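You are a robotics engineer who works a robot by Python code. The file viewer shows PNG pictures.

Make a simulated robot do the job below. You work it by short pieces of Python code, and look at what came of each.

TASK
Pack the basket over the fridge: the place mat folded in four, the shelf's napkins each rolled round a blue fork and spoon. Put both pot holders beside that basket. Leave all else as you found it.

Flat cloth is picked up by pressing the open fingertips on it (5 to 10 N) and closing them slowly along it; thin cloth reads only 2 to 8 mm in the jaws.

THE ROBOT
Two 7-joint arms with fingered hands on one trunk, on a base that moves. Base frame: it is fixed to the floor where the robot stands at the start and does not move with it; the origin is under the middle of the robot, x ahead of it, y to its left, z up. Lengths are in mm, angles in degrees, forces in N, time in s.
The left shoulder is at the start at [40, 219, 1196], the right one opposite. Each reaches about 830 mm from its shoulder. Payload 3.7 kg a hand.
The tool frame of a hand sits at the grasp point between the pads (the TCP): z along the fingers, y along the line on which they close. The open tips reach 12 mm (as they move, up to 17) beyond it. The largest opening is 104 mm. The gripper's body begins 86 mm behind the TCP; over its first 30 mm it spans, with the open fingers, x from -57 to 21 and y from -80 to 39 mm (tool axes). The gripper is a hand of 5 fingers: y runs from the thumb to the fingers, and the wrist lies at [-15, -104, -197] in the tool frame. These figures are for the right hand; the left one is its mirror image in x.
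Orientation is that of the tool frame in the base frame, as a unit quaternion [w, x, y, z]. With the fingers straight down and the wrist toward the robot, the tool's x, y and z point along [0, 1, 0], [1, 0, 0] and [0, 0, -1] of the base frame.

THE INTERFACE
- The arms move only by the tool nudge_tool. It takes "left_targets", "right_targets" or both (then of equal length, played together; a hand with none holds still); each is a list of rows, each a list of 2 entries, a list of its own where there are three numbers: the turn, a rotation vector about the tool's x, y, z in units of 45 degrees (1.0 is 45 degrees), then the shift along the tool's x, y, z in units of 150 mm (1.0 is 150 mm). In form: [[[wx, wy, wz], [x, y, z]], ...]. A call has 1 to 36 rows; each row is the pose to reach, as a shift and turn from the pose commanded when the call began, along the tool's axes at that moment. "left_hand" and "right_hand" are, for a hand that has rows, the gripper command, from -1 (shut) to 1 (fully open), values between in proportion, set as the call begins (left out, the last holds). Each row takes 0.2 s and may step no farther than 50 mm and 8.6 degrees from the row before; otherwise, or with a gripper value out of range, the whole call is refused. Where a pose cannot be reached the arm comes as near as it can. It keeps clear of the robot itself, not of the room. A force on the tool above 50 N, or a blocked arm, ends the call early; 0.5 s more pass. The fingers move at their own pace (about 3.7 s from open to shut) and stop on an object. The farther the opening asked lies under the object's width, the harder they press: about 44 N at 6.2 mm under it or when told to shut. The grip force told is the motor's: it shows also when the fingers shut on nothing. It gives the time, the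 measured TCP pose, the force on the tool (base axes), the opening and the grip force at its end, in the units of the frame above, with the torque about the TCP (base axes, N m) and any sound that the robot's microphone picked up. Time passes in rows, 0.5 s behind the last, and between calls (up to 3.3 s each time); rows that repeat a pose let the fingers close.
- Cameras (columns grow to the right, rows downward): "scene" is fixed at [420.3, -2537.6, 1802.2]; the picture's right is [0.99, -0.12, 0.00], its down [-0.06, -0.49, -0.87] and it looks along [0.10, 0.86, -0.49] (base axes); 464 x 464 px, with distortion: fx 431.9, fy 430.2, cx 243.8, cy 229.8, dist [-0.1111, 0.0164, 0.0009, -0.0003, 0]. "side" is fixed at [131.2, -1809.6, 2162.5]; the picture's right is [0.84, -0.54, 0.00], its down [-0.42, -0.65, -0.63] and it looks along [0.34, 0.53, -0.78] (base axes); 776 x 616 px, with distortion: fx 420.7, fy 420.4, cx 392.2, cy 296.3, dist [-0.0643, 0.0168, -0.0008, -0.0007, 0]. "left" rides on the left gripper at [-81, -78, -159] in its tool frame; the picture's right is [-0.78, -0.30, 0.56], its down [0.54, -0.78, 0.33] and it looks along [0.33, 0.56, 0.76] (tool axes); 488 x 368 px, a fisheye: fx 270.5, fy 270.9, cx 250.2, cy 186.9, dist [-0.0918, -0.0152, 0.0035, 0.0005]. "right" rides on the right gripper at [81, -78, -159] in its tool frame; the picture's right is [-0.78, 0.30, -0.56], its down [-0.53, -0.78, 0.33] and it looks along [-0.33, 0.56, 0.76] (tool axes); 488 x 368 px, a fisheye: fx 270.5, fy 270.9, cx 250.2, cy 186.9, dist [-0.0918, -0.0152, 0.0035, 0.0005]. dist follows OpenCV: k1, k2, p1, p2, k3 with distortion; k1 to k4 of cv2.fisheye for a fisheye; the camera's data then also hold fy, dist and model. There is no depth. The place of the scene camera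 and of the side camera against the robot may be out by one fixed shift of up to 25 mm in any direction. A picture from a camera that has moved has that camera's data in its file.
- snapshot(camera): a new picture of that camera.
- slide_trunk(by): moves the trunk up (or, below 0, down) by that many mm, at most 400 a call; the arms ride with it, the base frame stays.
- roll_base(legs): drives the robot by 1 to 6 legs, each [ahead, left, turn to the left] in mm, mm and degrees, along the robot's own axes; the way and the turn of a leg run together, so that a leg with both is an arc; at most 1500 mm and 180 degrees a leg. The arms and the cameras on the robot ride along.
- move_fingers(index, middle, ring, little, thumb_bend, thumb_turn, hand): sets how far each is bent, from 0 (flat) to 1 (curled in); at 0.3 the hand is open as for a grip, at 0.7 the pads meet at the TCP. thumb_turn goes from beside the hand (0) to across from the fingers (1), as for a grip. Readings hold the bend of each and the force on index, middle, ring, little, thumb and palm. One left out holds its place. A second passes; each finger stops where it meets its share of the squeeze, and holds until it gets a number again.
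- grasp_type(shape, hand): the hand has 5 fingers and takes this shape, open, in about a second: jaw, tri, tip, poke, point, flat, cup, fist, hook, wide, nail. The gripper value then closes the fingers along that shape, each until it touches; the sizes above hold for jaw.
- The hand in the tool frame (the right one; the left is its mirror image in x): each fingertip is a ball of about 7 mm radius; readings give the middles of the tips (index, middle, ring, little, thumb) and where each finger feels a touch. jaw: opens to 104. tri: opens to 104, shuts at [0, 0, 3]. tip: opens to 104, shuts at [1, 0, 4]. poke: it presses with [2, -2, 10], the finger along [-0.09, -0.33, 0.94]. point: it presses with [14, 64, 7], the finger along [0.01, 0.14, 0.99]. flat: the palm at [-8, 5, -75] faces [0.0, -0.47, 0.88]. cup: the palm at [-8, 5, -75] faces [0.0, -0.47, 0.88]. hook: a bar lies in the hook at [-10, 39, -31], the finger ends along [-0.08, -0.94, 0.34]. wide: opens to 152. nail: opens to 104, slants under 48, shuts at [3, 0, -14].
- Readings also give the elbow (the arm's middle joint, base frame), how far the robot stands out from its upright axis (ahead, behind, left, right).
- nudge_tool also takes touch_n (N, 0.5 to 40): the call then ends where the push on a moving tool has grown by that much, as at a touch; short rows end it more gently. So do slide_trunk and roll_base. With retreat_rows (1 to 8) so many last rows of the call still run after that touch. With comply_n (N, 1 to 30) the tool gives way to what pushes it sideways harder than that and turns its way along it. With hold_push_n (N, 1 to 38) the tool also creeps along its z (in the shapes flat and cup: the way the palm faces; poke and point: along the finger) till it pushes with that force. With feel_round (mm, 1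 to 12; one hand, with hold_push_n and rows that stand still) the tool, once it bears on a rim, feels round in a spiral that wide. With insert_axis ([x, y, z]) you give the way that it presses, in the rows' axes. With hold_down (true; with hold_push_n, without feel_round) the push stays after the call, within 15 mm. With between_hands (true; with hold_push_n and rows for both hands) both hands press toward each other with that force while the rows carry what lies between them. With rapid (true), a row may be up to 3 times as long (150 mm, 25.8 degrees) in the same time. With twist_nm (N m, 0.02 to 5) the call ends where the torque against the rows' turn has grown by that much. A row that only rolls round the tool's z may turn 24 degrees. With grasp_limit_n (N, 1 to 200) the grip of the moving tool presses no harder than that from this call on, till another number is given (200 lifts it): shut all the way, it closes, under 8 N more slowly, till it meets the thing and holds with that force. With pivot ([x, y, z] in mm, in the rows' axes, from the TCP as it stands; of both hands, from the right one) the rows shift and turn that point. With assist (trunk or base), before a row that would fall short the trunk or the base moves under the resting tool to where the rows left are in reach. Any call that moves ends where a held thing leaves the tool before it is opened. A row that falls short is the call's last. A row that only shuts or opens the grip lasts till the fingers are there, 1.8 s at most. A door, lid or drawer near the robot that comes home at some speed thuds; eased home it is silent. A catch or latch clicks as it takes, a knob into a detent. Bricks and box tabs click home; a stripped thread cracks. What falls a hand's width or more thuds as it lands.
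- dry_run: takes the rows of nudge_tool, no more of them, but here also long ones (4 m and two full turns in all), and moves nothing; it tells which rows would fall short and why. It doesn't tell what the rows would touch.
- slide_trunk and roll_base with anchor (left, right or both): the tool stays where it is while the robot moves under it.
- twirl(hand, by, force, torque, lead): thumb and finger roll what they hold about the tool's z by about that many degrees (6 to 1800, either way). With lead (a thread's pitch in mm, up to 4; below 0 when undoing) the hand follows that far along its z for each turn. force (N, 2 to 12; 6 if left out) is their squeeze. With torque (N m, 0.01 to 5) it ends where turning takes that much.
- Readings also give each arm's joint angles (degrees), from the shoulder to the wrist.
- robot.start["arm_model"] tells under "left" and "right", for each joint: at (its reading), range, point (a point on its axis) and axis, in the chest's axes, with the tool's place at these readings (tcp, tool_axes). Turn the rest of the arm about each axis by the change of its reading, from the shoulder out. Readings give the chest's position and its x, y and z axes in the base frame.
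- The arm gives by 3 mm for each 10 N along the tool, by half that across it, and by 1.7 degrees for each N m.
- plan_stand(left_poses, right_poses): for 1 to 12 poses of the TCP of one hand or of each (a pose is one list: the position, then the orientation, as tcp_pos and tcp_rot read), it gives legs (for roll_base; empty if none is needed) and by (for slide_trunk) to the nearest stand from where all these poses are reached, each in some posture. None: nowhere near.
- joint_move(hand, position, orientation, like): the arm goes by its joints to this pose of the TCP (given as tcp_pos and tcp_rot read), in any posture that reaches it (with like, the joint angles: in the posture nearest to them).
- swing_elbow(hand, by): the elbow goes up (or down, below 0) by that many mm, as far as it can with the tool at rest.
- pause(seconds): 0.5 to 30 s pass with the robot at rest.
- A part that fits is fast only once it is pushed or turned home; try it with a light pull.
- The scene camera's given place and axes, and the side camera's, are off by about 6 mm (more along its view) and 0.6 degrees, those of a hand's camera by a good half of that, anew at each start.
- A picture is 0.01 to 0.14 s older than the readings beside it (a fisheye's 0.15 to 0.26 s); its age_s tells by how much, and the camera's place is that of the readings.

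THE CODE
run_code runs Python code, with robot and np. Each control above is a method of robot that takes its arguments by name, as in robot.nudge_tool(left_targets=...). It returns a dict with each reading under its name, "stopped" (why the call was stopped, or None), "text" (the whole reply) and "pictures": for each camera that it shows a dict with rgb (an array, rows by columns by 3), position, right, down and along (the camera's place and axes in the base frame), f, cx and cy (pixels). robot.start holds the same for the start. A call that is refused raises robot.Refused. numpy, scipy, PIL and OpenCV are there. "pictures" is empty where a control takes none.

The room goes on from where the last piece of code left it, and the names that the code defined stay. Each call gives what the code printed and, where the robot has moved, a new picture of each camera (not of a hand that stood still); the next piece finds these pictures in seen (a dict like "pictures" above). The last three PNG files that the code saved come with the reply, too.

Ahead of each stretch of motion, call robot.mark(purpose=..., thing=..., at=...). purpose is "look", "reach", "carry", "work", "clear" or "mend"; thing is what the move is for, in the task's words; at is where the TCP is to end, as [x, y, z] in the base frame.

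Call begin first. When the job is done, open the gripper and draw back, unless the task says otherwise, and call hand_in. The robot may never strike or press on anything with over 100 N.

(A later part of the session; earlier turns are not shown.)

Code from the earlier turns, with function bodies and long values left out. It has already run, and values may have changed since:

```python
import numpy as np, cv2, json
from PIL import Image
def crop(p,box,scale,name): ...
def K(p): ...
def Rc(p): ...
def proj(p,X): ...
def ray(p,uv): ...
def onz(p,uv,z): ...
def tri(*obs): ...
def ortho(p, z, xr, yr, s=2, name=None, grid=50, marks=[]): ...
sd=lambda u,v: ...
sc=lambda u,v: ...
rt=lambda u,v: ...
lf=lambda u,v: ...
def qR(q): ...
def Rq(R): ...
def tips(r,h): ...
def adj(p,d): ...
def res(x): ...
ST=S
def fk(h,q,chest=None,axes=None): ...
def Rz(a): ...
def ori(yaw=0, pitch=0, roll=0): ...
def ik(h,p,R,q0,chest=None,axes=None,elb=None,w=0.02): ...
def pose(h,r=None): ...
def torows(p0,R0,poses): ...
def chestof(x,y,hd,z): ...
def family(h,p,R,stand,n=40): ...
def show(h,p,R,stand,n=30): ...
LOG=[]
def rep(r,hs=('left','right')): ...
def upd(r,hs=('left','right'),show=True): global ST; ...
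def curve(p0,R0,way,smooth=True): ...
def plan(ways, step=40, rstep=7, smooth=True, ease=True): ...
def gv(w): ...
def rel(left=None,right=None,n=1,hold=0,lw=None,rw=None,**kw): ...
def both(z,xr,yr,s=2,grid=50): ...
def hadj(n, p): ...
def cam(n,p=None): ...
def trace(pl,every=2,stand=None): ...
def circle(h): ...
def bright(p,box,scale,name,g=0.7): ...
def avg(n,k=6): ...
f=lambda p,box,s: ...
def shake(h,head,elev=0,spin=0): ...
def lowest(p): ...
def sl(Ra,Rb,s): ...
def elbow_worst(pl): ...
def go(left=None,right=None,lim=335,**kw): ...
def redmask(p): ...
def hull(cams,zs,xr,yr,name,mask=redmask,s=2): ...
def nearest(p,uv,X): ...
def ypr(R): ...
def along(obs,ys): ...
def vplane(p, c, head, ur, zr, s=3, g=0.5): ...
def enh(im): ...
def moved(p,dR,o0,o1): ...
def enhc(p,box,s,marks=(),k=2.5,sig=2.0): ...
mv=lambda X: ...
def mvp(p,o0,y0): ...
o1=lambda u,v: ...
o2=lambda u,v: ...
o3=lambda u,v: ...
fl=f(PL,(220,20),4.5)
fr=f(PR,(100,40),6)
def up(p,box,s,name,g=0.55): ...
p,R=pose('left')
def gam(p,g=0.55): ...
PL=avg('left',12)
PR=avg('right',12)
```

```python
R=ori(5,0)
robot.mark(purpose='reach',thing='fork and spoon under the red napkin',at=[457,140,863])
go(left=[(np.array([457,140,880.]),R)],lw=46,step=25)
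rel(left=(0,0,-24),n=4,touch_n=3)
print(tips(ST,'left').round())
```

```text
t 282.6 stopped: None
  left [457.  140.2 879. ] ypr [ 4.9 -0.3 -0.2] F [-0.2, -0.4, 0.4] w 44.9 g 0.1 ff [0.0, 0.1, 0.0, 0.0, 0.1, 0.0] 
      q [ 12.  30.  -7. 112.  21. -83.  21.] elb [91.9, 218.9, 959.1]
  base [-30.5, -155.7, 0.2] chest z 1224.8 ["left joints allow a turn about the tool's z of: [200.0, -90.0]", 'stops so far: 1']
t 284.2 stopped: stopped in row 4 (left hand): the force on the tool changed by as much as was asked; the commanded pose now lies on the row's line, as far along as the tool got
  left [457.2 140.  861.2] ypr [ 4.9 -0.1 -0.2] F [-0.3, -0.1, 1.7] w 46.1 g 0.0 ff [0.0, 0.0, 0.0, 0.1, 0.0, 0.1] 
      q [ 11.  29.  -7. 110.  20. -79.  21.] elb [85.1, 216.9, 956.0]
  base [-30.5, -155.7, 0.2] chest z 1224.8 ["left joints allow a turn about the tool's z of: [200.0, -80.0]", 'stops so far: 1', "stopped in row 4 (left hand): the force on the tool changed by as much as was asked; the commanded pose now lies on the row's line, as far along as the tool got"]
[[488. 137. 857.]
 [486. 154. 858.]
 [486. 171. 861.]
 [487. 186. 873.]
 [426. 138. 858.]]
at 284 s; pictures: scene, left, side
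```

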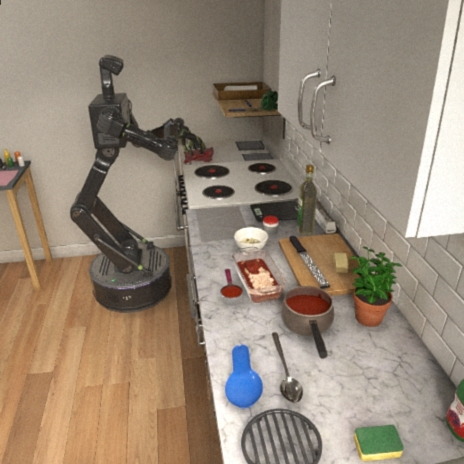

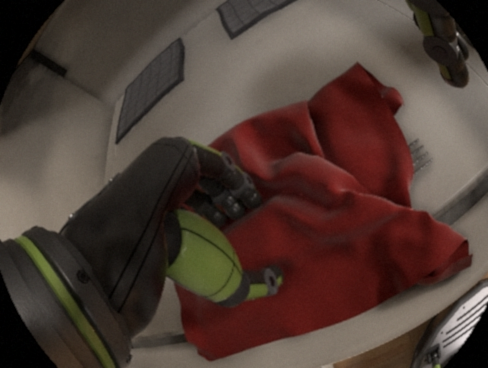

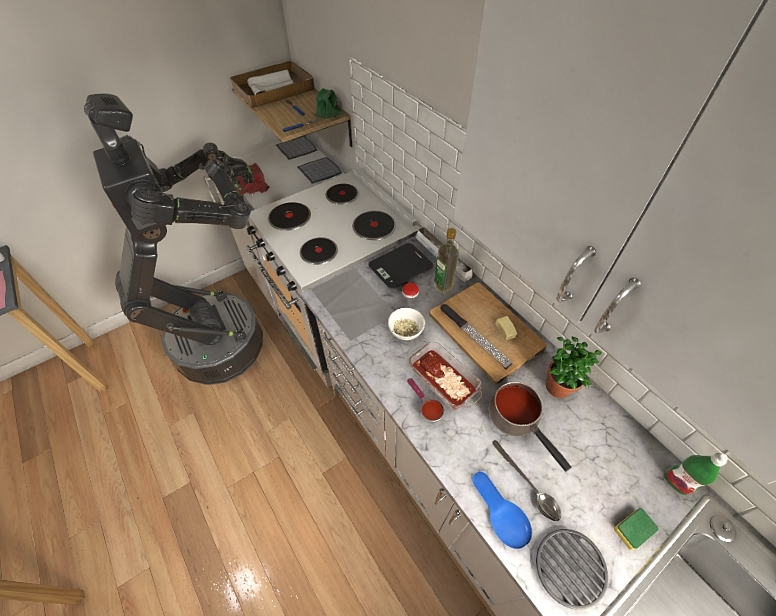

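```python
rel(left=(0,0,0),hold=7,hold_push_n=4,lw=0,grasp_limit_n=14)
print(tips(ST,'left').round(1), ST['left_bend'])
PL=avg('left',8); bright(PL,(130,40,488,368),3.5,'a.png',0.55)
```

```text
t 287.8 stopped: None
  left [457.  139.8 863.3] ypr [ 4.9 -0.  -0.2] F [-0.2, 0.9, 4.3] w 23.0 g 14.0 ff [1.2, 0.5, 0.2, 0.0, 12.6, 0.0] 
      q [ 11.  29.  -7. 110.  20. -80.  21.] elb [86.0, 217.0, 956.1]
  base [-30.5, -155.7, 0.2] chest z 1224.9 ["left joints allow a turn about the tool's z of: [200.0, -80.0]", 'stops so far: 1']
[[474.7 134.8 859.5]
 [469.6 152.3 858.4]
 [464.3 168.2 862.3]
 [461.9 183.7 875. ]
 [427.4 135.3 860.2]] [0.62, 0.64, 0.68, 0.7, 0.55, 1.0]
at 288 s; pictures: scene, left, side, a.png
```

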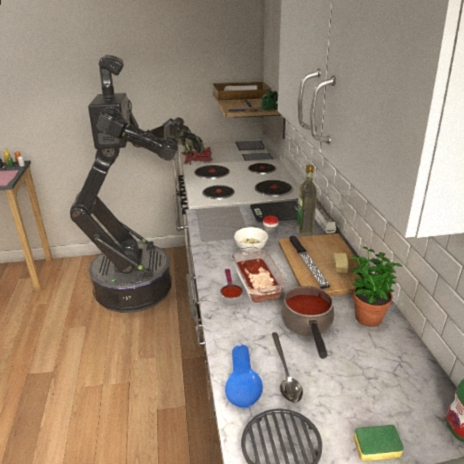

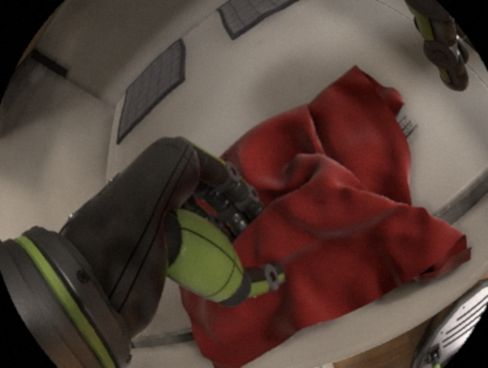

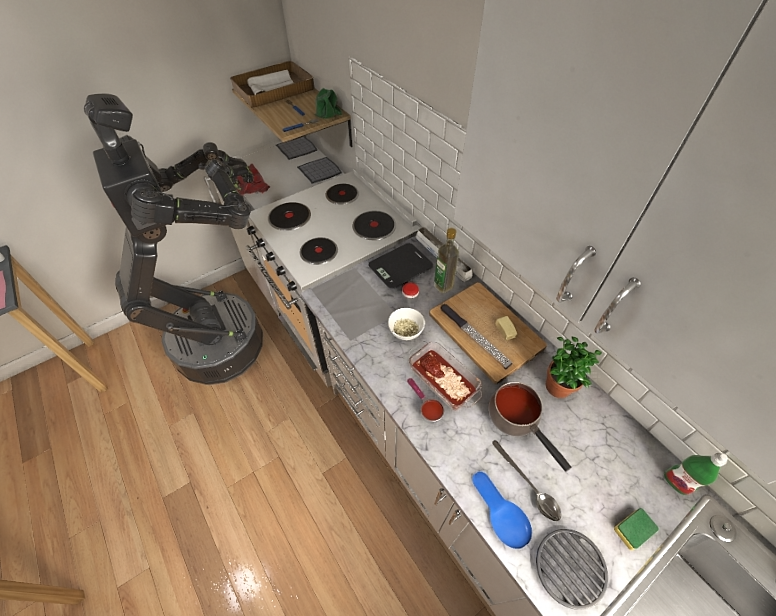

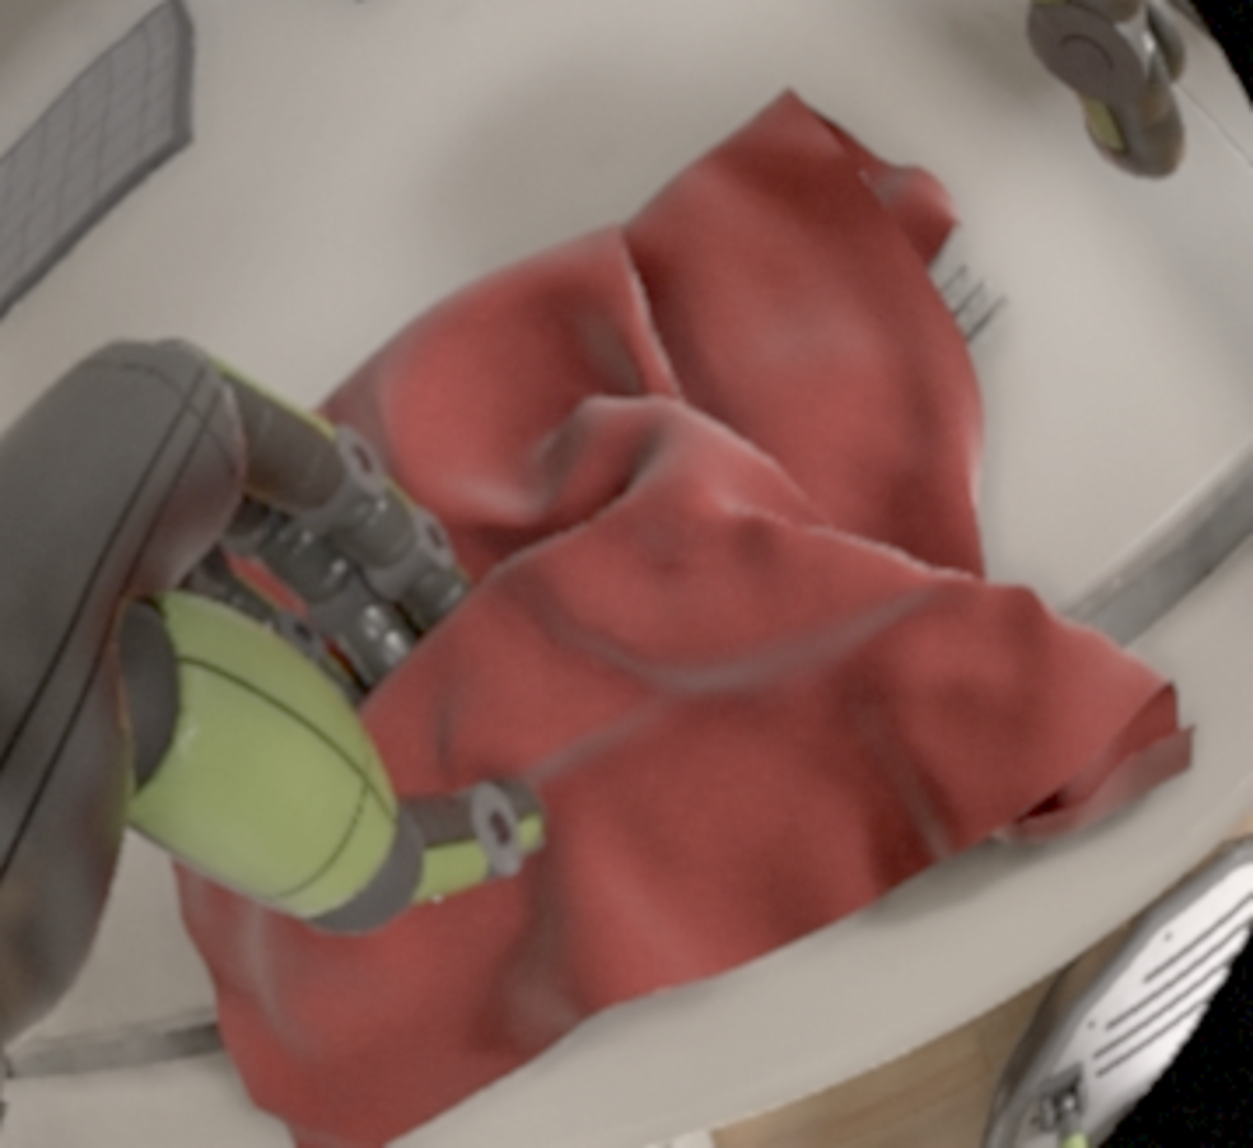

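```python
robot.mark(purpose='work',thing='red napkin round fork and spoon',at=[457,140,885])
rel(left=(0,0,24),n=4,hold=2)
print(tips(ST,'left').round(1), ST['left_bend'])
PL=avg('left',8); bright(PL,(130,40,488,368),3.5,'a.png',0.55)
PR=avg('right',8); bright(PR,(60,0,300,280),4,'b.png',0.55)
```

```text
t 289.6 stopped: None
  left [457.1 139.  885.4] ypr [ 4.9 -0.  -0.3] F [-0.4, -0.2, -0.4] w 13.0 g 14.1 ff [8.4, 7.8, 0.0, 0.0, 9.8, 0.0] 
      q [ 13.  30.  -7. 113.  21. -84.  21.] elb [94.3, 220.0, 960.0]
  base [-30.5, -155.7, 0.2] chest z 1224.6 ["left joints allow a turn about the tool's z of: [200.0, -90.0]", 'stops so far: 1']
[[472.3 134.9 880.3]
 [469.8 151.1 878. ]
 [459.9 166.8 886.1]
 [458.6 182.3 896.8]
 [432.9 137.7 882.5]] [0.64, 0.63, 0.71, 0.71, 0.58, 1.0]
at 290 s; pictures: scene, left, side, a.png, b.png
```

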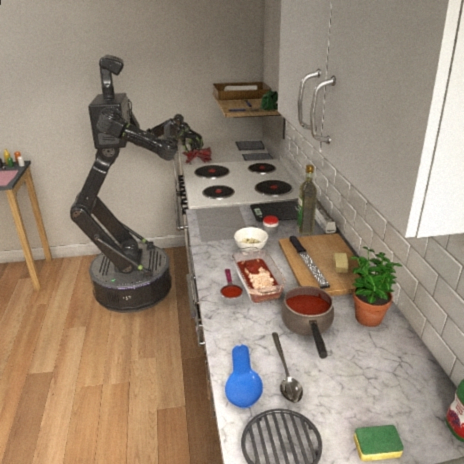

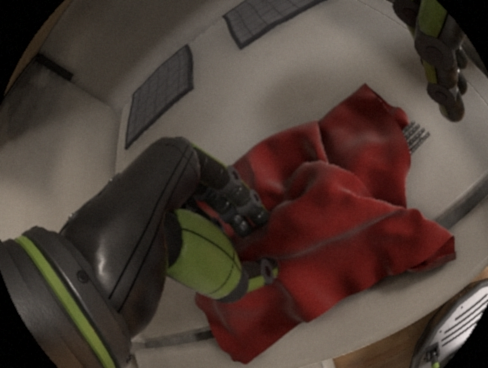

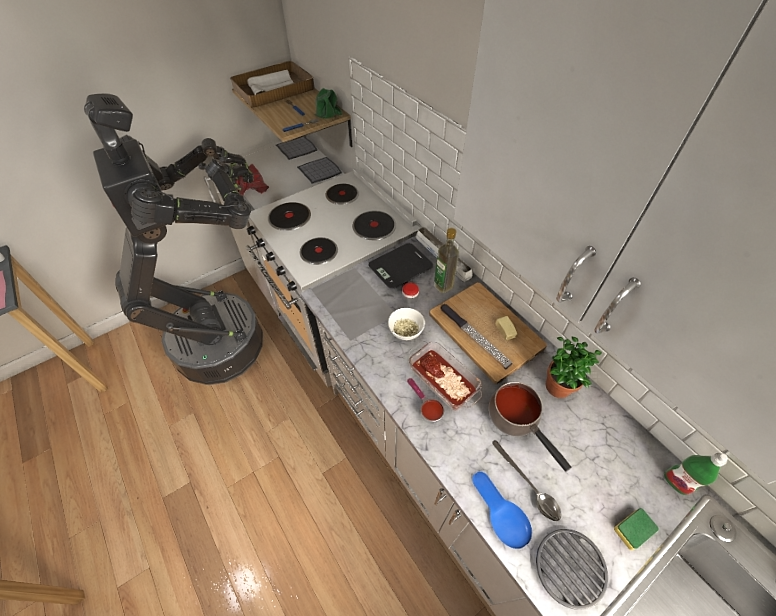

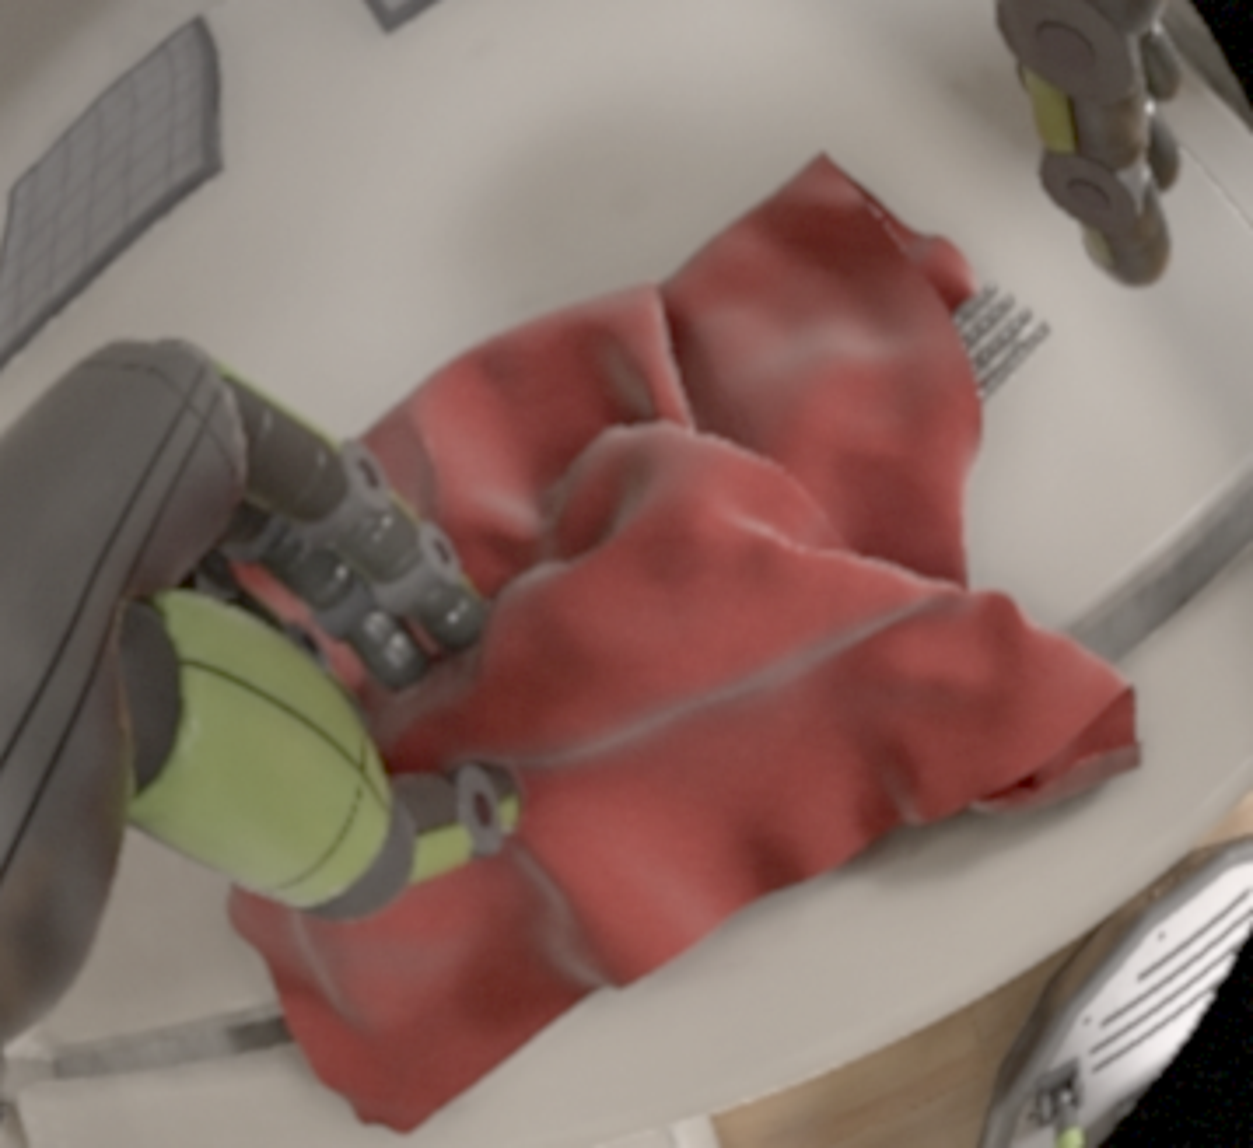

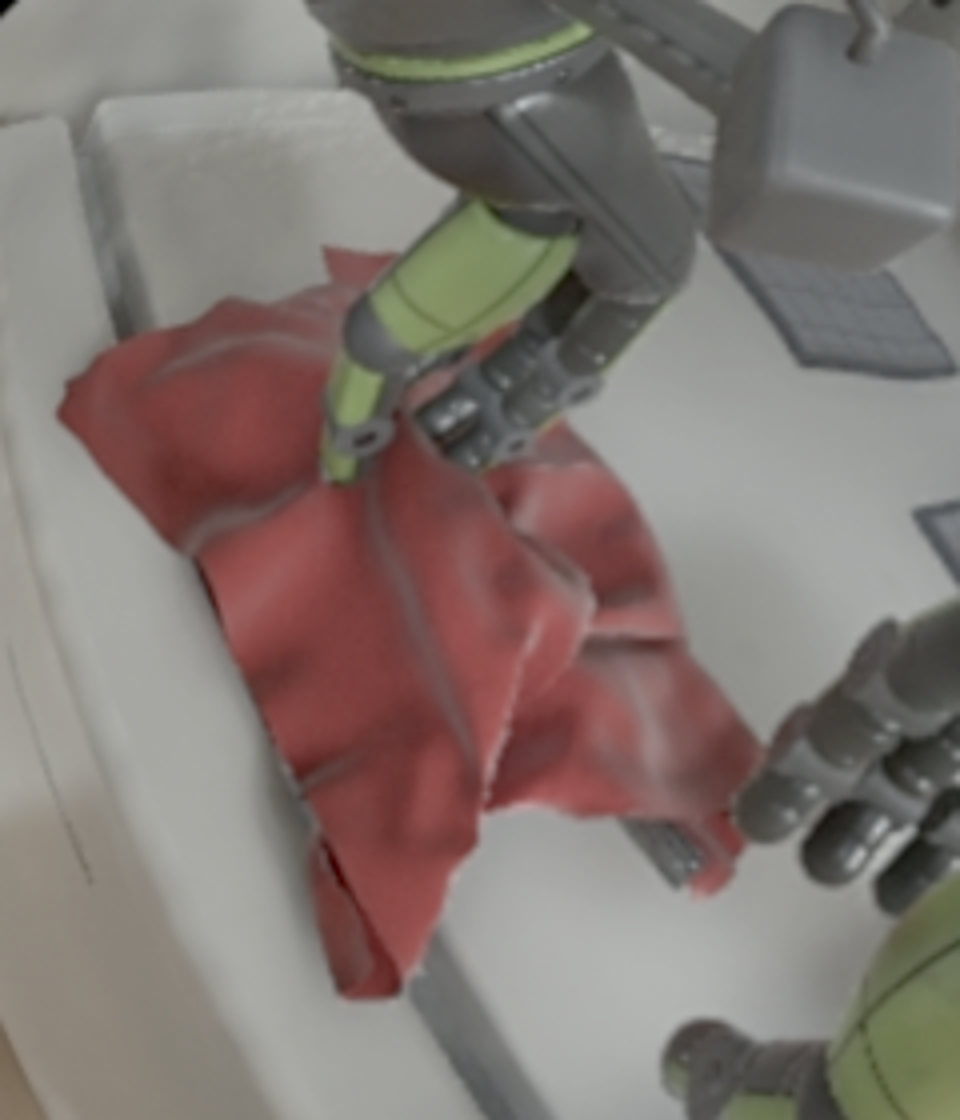

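```python
for r in LOG:
    if 'left_tcp_pos' in r and 10<r['left_grasp_force']<20 or ('left_tcp_pos' in r and r['time_s']>280):
        print(r['time_s'],np.round(r['left_tcp_pos']),r['left_contact_force'],r['left_moment'],r['left_width'],r['left_grasp_force'],r['left_finger forces'])
print(ST['text'])
fl=f(PL,(130,40),3.5); fr=f(PR,(60,0),4)
print('fork tip',tri(fl(1048,328),fr(675,888)),tri(fl(995,285),fr(705,865)))
```

```text
85.8 [ 676.   74. 1204.] [-0.3, -0.1, 1.7] [0.04, -0.05, 0.02] 28.1 14.8 [7.7, 4.6, 2.2, 0.0, 14.4, 0.1]
87.0 [ 670.   74. 1226.] [-0.4, -0.2, -0.2] [0.03, -0.02, 0.0] 28.0 15.3 [7.6, 4.5, 2.2, 0.0, 14.3, 0.0]
91.5 [ 626.   74. 1225.] [-0.4, -0.2, -0.4] [0.03, -0.04, 0.02] 27.4 15.5 [7.4, 4.7, 2.5, 0.0, 14.9, 0.0]
96.8 [ 530.   94. 1071.] [-0.4, -0.5, -0.3] [0.05, -0.02, 0.05] 26.3 15.3 [7.3, 4.7, 2.0, 0.0, 14.0, 0.1]
100.3 [ 530.   95. 1071.] [-0.6, -0.4, -0.5] [0.03, -0.05, 0.04] 26.0 14.6 [7.5, 4.5, 2.5, 0.0, 14.8, 0.1]
102.5 [458. 134. 874.] [-0.4, -0.2, -0.1] [0.03, -0.02, 0.01] 26.0 14.8 [7.6, 4.5, 2.1, 0.0, 14.4, 0.1]
104.1 [458. 134. 861.] [-0.4, -0.3, 1.1] [0.07, -0.04, 0.03] 25.9 15.3 [7.8, 4.7, 2.4, 0.0, 14.6, 0.1]
281.8 [452. 140. 923.] [0.1, -0.2, 0.3] [0.02, 0.04, -0.01] 50.1 0.1 [0.0, 0.0, 0.0, 0.1, 0.0, 0.0]
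282.6 [457. 140. 879.] [-0.2, -0.4, 0.4] [0.04, -0.01, 0.02] 44.9 0.1 [0.0, 0.1, 0.0, 0.0, 0.1, 0.0]
284.2 [457. 140. 861.] [-0.3, -0.1, 1.7] [0.0, -0.07, 0.0] 46.1 0.0 [0.0, 0.0, 0.0, 0.1, 0.0, 0.1]
287.8 [457. 140. 863.] [-0.2, 0.9, 4.3] [0.05, 0.05, 0.04] 23.0 14.0 [1.2, 0.5, 0.2, 0.0, 12.6, 0.0]
289.6 [457. 139. 885.] [-0.4, -0.2, -0.4] [0.02, -0.06, 0.01] 13.0 14.1 [8.4, 7.8, 0.0, 0.0, 9.8, 0.0]
time_s: 289.6
left_tcp_pos: [457.1, 139.0, 885.4]
left_tcp_rot: [0.002, 0.676, 0.737, -0.002]
left_contact_force: [-0.4, -0.2, -0.4]
left_mean force: [-0.33, -0.14, -0.36]
left_moment: [0.02, -0.06, 0.01]
left_width: 13.0
left_grasp_force: 14.1
left_shape: jaw
left_bend: [0.64, 0.63, 0.71, 0.71, 0.58, 1.0]
left_finger forces: [8.4, 7.8, 0.0, 0.0, 9.8, 0.0]
left_fingertips: [[-5.4, 14.8, 5.1], [11.0, 13.7, 7.3], [27.4, 5.2, -0.9], [42.9, 5.2, -11.6], [0.8, -24.2, 2.9]]
left_touch: [[-9.2, 15.5, 12.2], [8.5, 12.2, 14.2], -, -, [2.9, -19.2, 4.8]]
left_joint angles: [12.8, 29.8, -6.8, 112.6, 21.1, -83.8, 21.2]
left_elbow: [94.3, 220.0, 960.0]
right_tcp_pos: [414.2, -21.7, 950.3]
right_tcp_rot: [0.041, 0.459, 0.884, 0.08]
right_contact_force: [0.2, 0.2, -0.4]
right_mean force: [0.14, 0.23, -0.12]
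right_moment: [0.01, 0.0, 0.01]
right_width: 36.3
right_grasp_force: 0.1
right_shape: jaw
right_bend: [0.56, 0.56, 0.56, 0.56, 0.56, 1.0]
right_finger forces: [0.0, 0.0, 0.1, 0.0, 0.1, 0.0]
right_fingertips: [[5.8, 25.3, 3.7], [-10.4, 24.0, 4.3], [-28.4, 25.3, 0.0], [-42.1, 28.5, -11.5], [0.2, -25.4, 3.5]]
right_joint angles: [61.8, 8.9, -80.2, 104.9, -155.4, 74.1, -122.4]
right_elbow: [294.1, -404.1, 1079.1]
left joints allow a turn about the tool's z of: [200.0, -90.0]
trunk travel left (down, up): [-462.0, 9.0]
robot x, y, heading: [-30.5, -155.7, 0.2]
stands out: [530.0, 300.0, 450.0, 310.0]
chest position: [-23.6, -153.2, 1224.6]
chest axes: [[1.0, -0.0006, -0.0023], [0.0006, 1.0, -0.0014], [0.0023, 0.0014, 1.0]]
stops so far: 1
fork tip (array([457.1,  -4.2, 891.6]), [0.9, 0.9]) (array([473.8,  -1.9, 886.6]), [0.3, 0.3])
at 290 s; pictures: none, as the robot has not moved
```

```python
robot.mark(purpose='work',thing='red napkin round fork and spoon',at=[490,139,1030])
L=[(np.array([475,139,950.]),ori(5,2)),(np.array([490,139,1030.]),ori(4,8))]
pl=go(left=L,dry=True,step=20); trace(pl,3); print(elbow_worst(pl))
go(left=L,step=20,hold=2); print(ST['left_touch'],ST['left_mean force'])
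PL=avg('left',8); bright(PL,(130,40,488,368),3.5,'a.png',0.55)
PR=avg('right',8); bright(PR,(0,0,330,280),3.5,'b.png',0.55)
```

```text
9 rows: every row is in reach
l [460. 139. 894.] [ 14.  30.  -7. 112.  21. -85.  21.] 0.0 E [101. 221. 962.] W [ 354.  146. 1091.]
l [475. 139. 948.] [ 22.  30.  -7. 114.  23. -92.  21.] 0.0 E [134. 224. 976.] W [ 363.  144. 1142.]
l [ 486.  139. 1003.] [ 28.  31.  -6. 116.  25. -96.  21.] 0.0 E [158. 227. 992.] W [ 361.  145. 1188.]
l [ 490.  139. 1030.] [ 31.  31.  -6. 117.  26. -97.  21.] 0.0 E [ 171.  228. 1001.] W [ 358.  145. 1211.]
247.632349973487
t 292.1 stopped: None
  left [ 489.5  139.5 1030.2] ypr [ 4.1  7.8 -0.1] F [-0.4, -0.3, -0.4] w 11.9 g 14.3 ff [8.1, 9.8, 0.1, 0.0, 10.6, 0.0] 
      q [ 31.  32.  -6. 118.  26. -98.  21.] elb [169.9, 228.1, 1001.9]
  base [-30.5, -155.7, 0.2] chest z 1224.6 ["left joints allow a turn about the tool's z of: [210.0, -40.0]", 'stops so far: 1']
[[-9.0, 14.1, 13.6], [10.0, 13.1, 12.5], None, None, [1.4, -19.2, 5.0]] [-0.36, -0.28, -0.48]
at 293 s; pictures: scene, left, side, a.png, b.png
```

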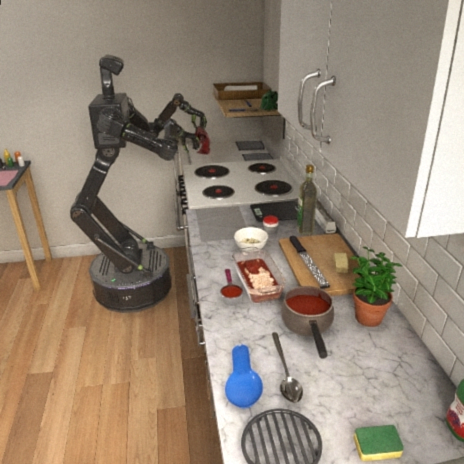

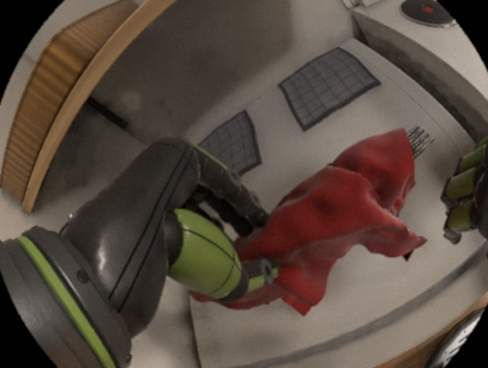

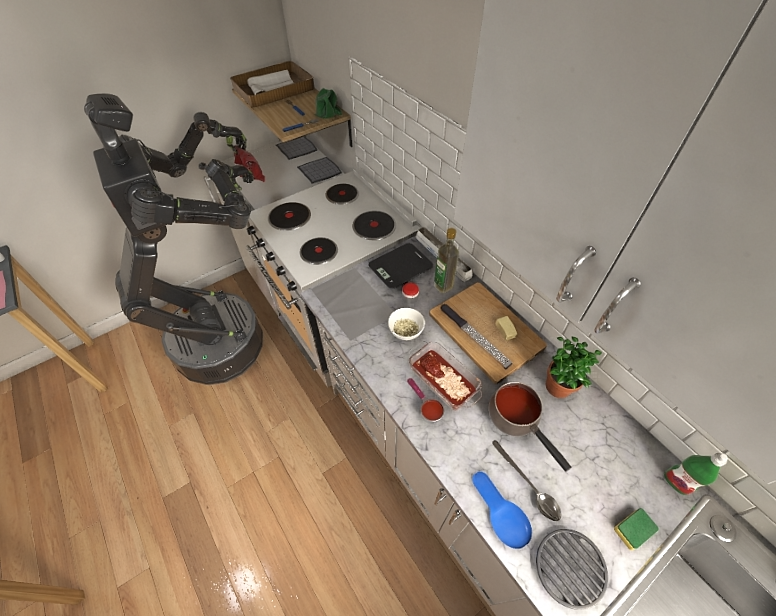

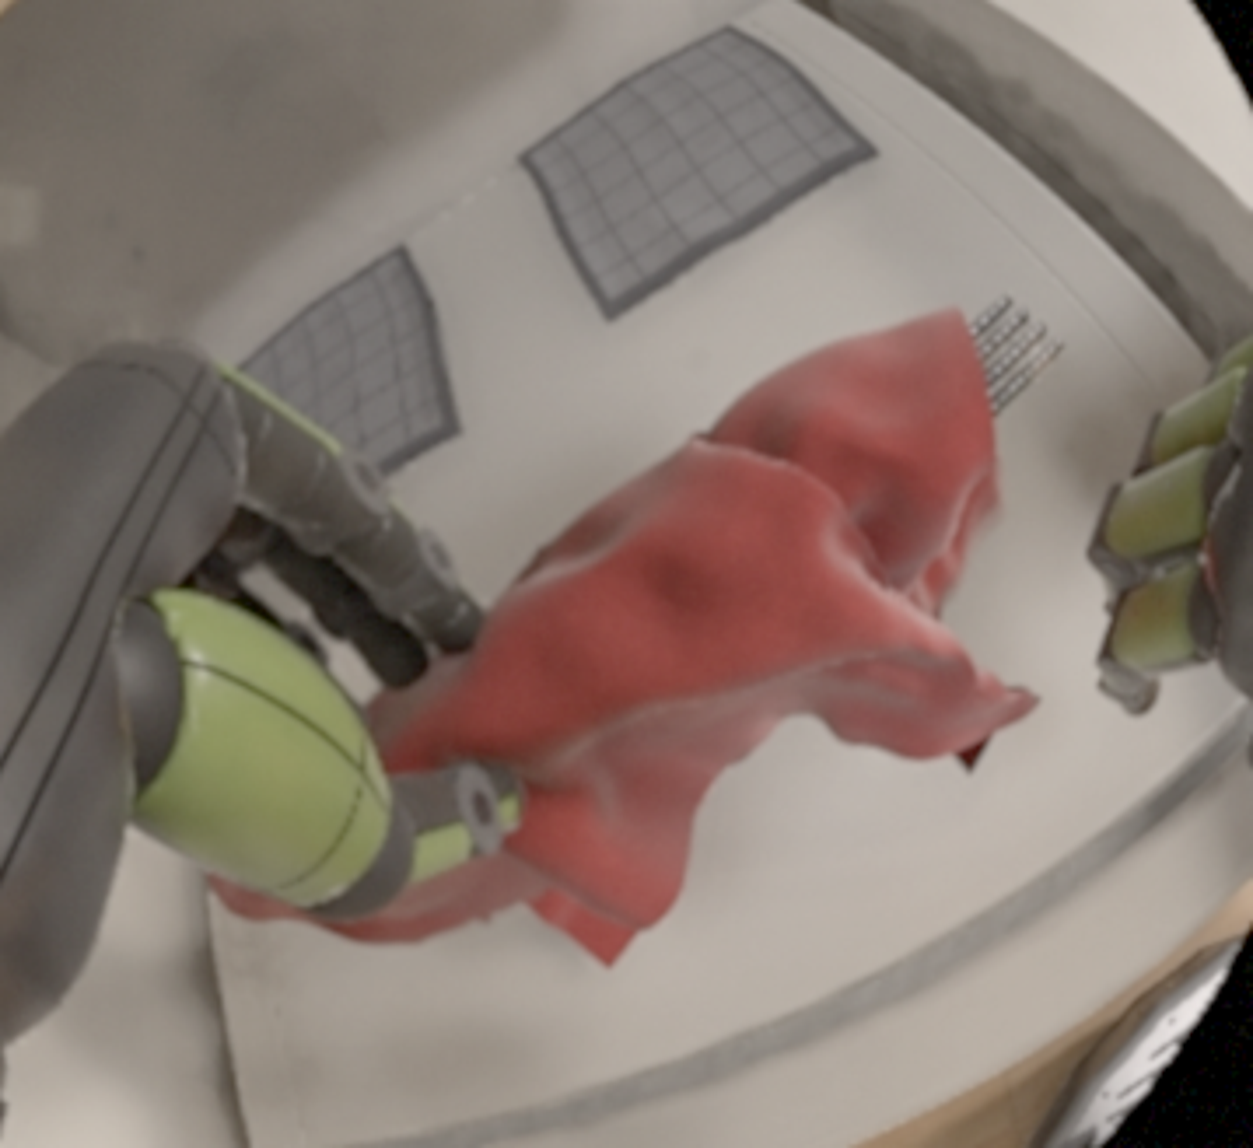

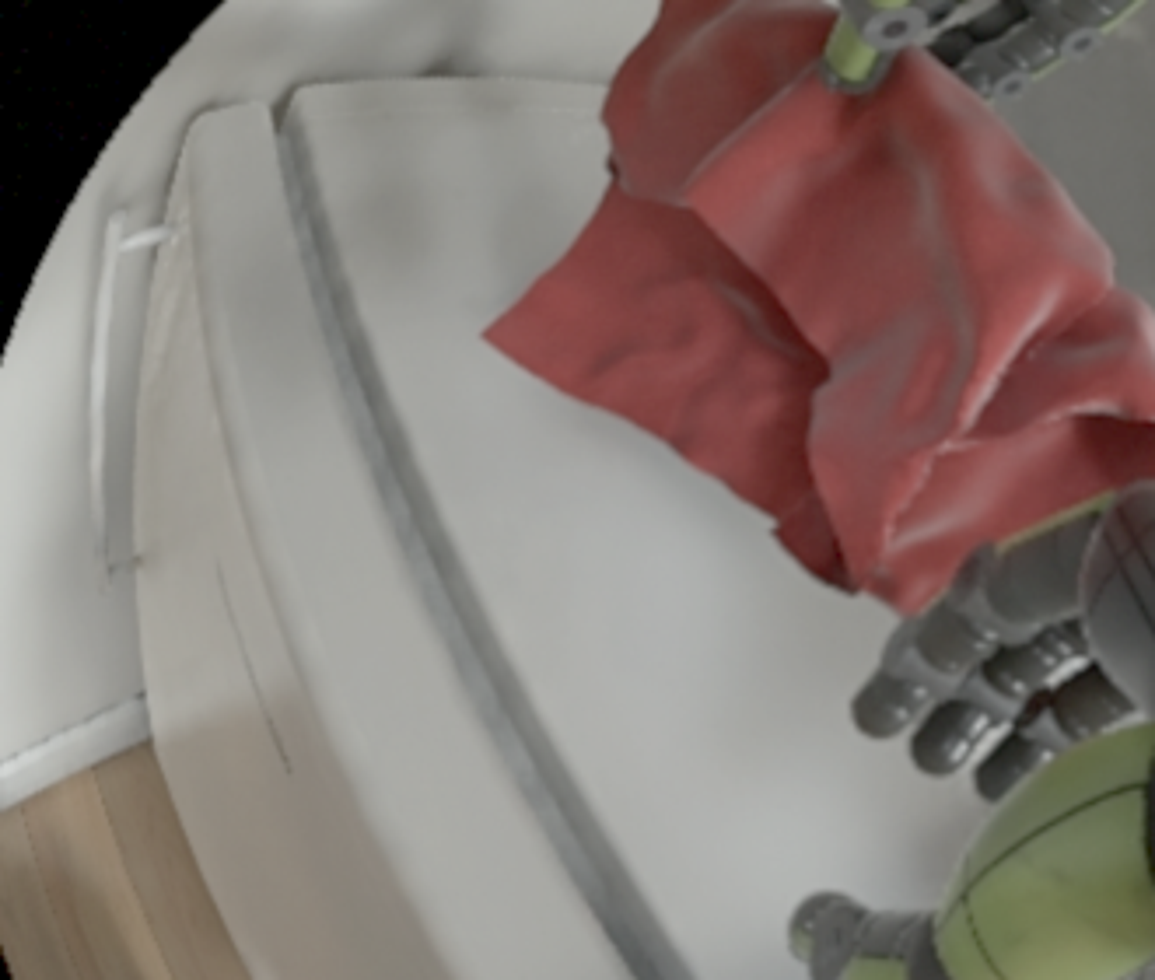

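```python
PC=avg('scene',24); u=proj(PC,np.array([[490,100,960.]]))[0]; bC=(int(u[0]-25),int(u[1]-25),int(u[0]+25),int(u[1]+25)); Image.fromarray(enhc(PC,bC,16)).save('a.png')
PS=avg('side',24); u=proj(PS,np.array([[490,100,960.]]))[0]; bS=(int(u[0]-30),int(u[1]-35),int(u[0]+30),int(u[1]+35)); Image.fromarray(enhc(PS,bS,13)).save('b.png')
fl=f(PL,(130,40),3.5); fr=f(PR,(0,0),3.5)
print('P',tri(fl(608,965),fr(482,335)),'flap bulge',tri(fl(645,925),fr(685,205)),'O',tri(fl(1038,698),fr(905,615)),tri(fl(970,770),fr(855,592)),'pleat top',tri(fl(700,437),fr(1110,270)))
bright(PR,(150,0,488,280),3.5,'c.png',0.55)
```

```text
P (array([450.5, 190.7, 862. ]), [1.3, 1.3]) flap bulge (array([437.3, 127.3, 978.9]), [0.1, 0.1]) O (array([451.2,  18.5, 955.2]), [5.0, 5.0]) (array([447.7,  35.8, 947.3]), [11.0, 11.0]) pleat top (array([ 513.8,   66.5, 1028.1]), [2.3, 2.3])
at 295 s; pictures: a.png, b.png, c.png
```

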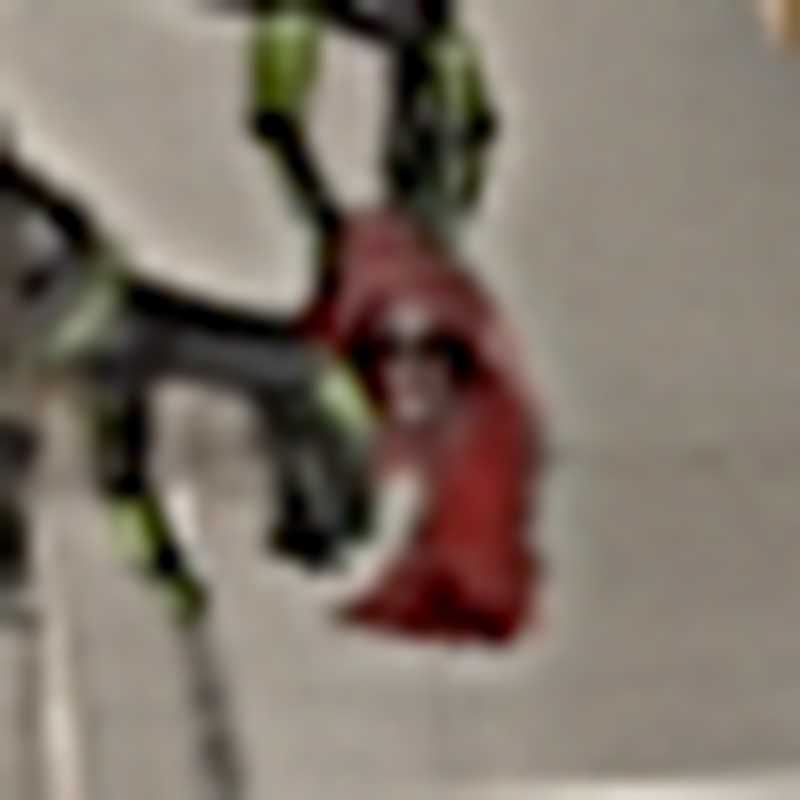

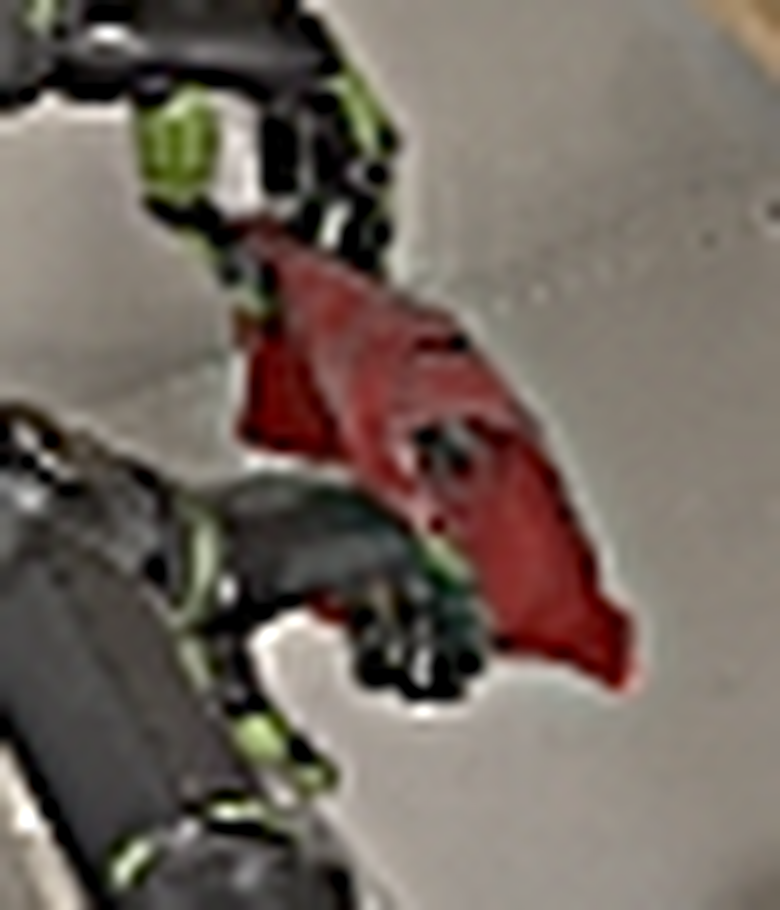

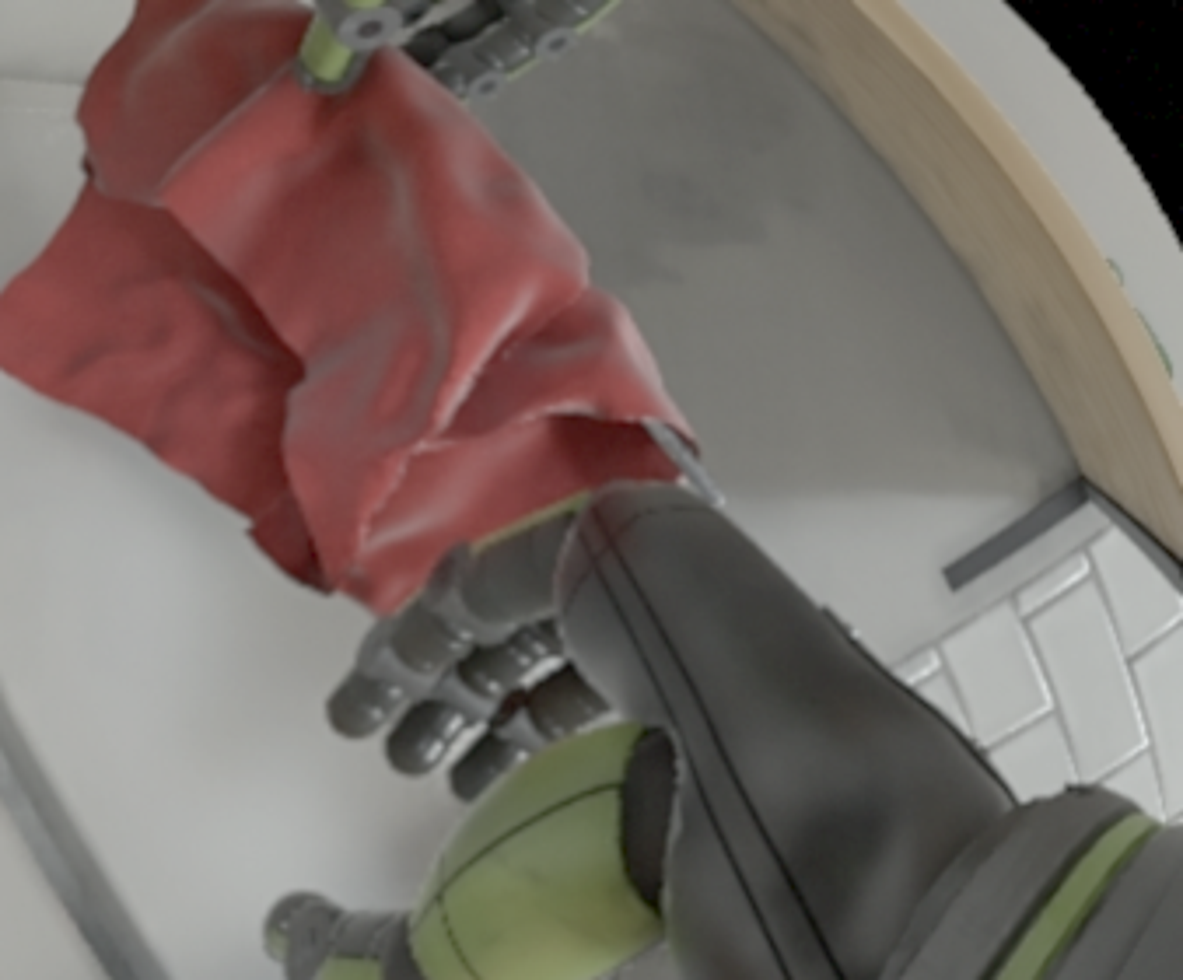

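```python
L=[(np.array([452,139,1036.]),ori(3,18)),(np.array([490,139,965.]),ori(2,25)),(np.array([560,139,905.]),ori(1,25)),(np.array([625,139,886.]),ori(0,22))]
Rr=[(np.array([420,-75,965.]),ori(45,18)),(np.array([450,-88,962.]),ori(52,25)),(np.array([490,-88,950.]),ori(58,32)),(np.array([520,-85,942.]),ori(60,36))]
pl=go(left=L,right=Rr,dry=True,step=22); trace(pl,3); print(elbow_worst(pl))
```

```text
15 rows: every row is in reach
l [ 481.  139. 1032.] [ 29.  32.  -5. 120.  26. -97.  21.] 0.0 E [162. 232. 998.] W [ 345.  146. 1210.]
l [ 459.  139. 1022.] [ 14.  32.   1. 130.  21. -84.  21.] 0.0 E [ 98. 234. 968.] W [ 291.  146. 1170.]
l [490. 139. 965.] [  7.  28.  -1. 122.  15. -65.  18.] 0.0 E [ 69. 216. 950.] W [ 311.  148. 1100.]
l [535. 139. 920.] [ 11.  26.  -5. 108.  13. -55.  16.] 0.0 E [ 89. 201. 947.] W [ 357.  150. 1054.]
l [593. 139. 893.] [ 21.  23.  -9.  91.  15. -49.  12.] 0.0 E [137. 188. 958.] W [ 419.  153. 1032.]
l [625. 139. 886.] [ 27.  22. -11.  81.  17. -47.   9.] 0.0 E [168. 181. 971.] W [ 454.  154. 1030.]
r [414. -32. 953.] [  62.   12.  -80.  107. -155.   72. -124.] 0.0 E [ 293. -418. 1079.] W [ 310. -129. 1126.]
r [427. -82. 965.] [  61.   27.  -79.  114. -153.   52. -133.] 0.0 E [ 269. -502. 1087.] W [ 326. -215. 1113.]
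r [450. -88. 962.] [  61.   31.  -80.  109. -150.   38. -139.] 0.0 E [ 263. -517. 1092.] W [ 352. -237. 1097.]
r [477. -88. 954.] [  63.   31.  -84.  101. -146.   24. -145.] 0.0 E [ 265. -520. 1099.] W [ 384. -253. 1074.]
r [506. -87. 946.] [  67.   30.  -90.   92. -141.    9. -148.] 0.0 E [ 276. -513. 1112.] W [ 418. -264. 1050.]
r [520. -85. 942.] [  69.   28.  -94.   87. -140.    3. -148.] 0.0 E [ 282. -506. 1119.] W [ 433. -266. 1040.]
252.62759111522064
at 295 s; pictures: scene, side
```

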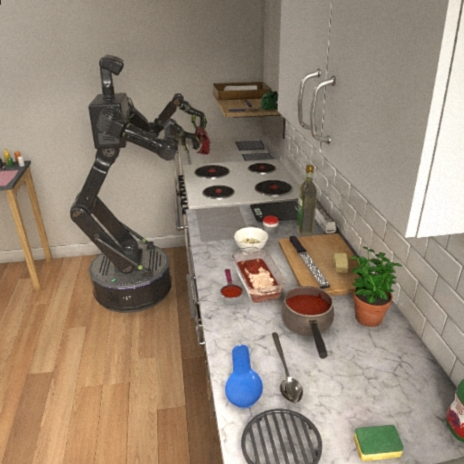

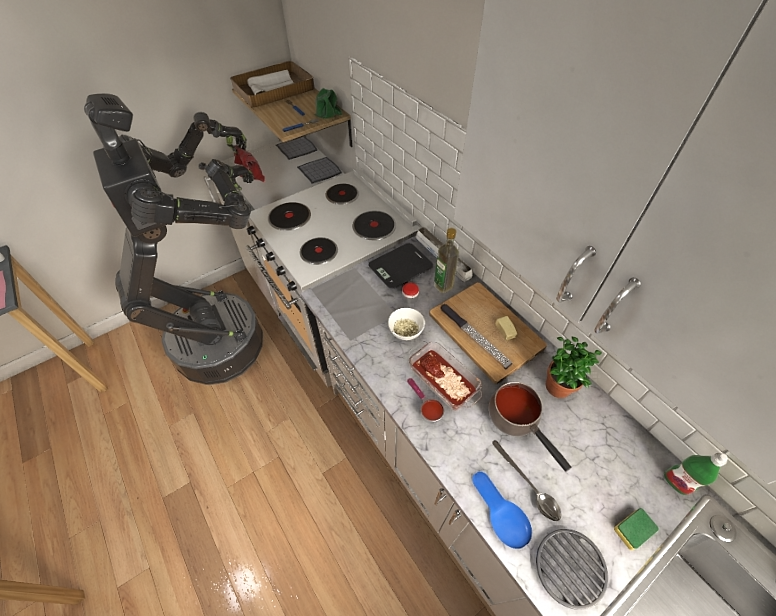

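```python
L[-1]=(np.array([612,139,892.]),ori(0,22))
robot.mark(purpose='work',thing='red napkin round fork and spoon',at=[612,139,892])
go(left=L,right=Rr,step=22,hold=1)
PL=avg('left',8); PR=avg('right',8)
bright(PL,(130,40,488,368),3.5,'a.png',0.55); bright(PR,(60,20,360,290),4,'b.png',0.55)
```

```text
t 299.7 stopped: None
  left [613.1 139.4 892.4] ypr [ 0.  22.3  0.3] F [-0.2, -0.2, -0.5] w 11.9 g 13.6 ff [8.1, 8.6, 0.0, 0.1, 11.2, 0.0] 
      q [ 25.  23. -10.  86.  17. -48.  11.] elb [155.0, 185.9, 968.0]
  right [520.9 -84.7 941.5] ypr [59.7 36.   0.1] F [0.0, -0.1, -0.4] w 36.3 g 0.1 ff [0.0, 0.0, 0.1, 0.2, 0.1, 0.1] 
      q [  68.   28.  -92.   88. -139.    4. -150.] elb [280.1, -508.1, 1116.0]
  base [-30.5, -155.7, 0.2] chest z 1224.9 ["left joints allow a turn about the tool's z of: [110.0, -150.0]", "right joints allow a turn about the tool's z of: [30.0, -90.0]", 'stops so far: 1']
at 300 s; pictures: scene, right, left, side, a.png, b.png
```

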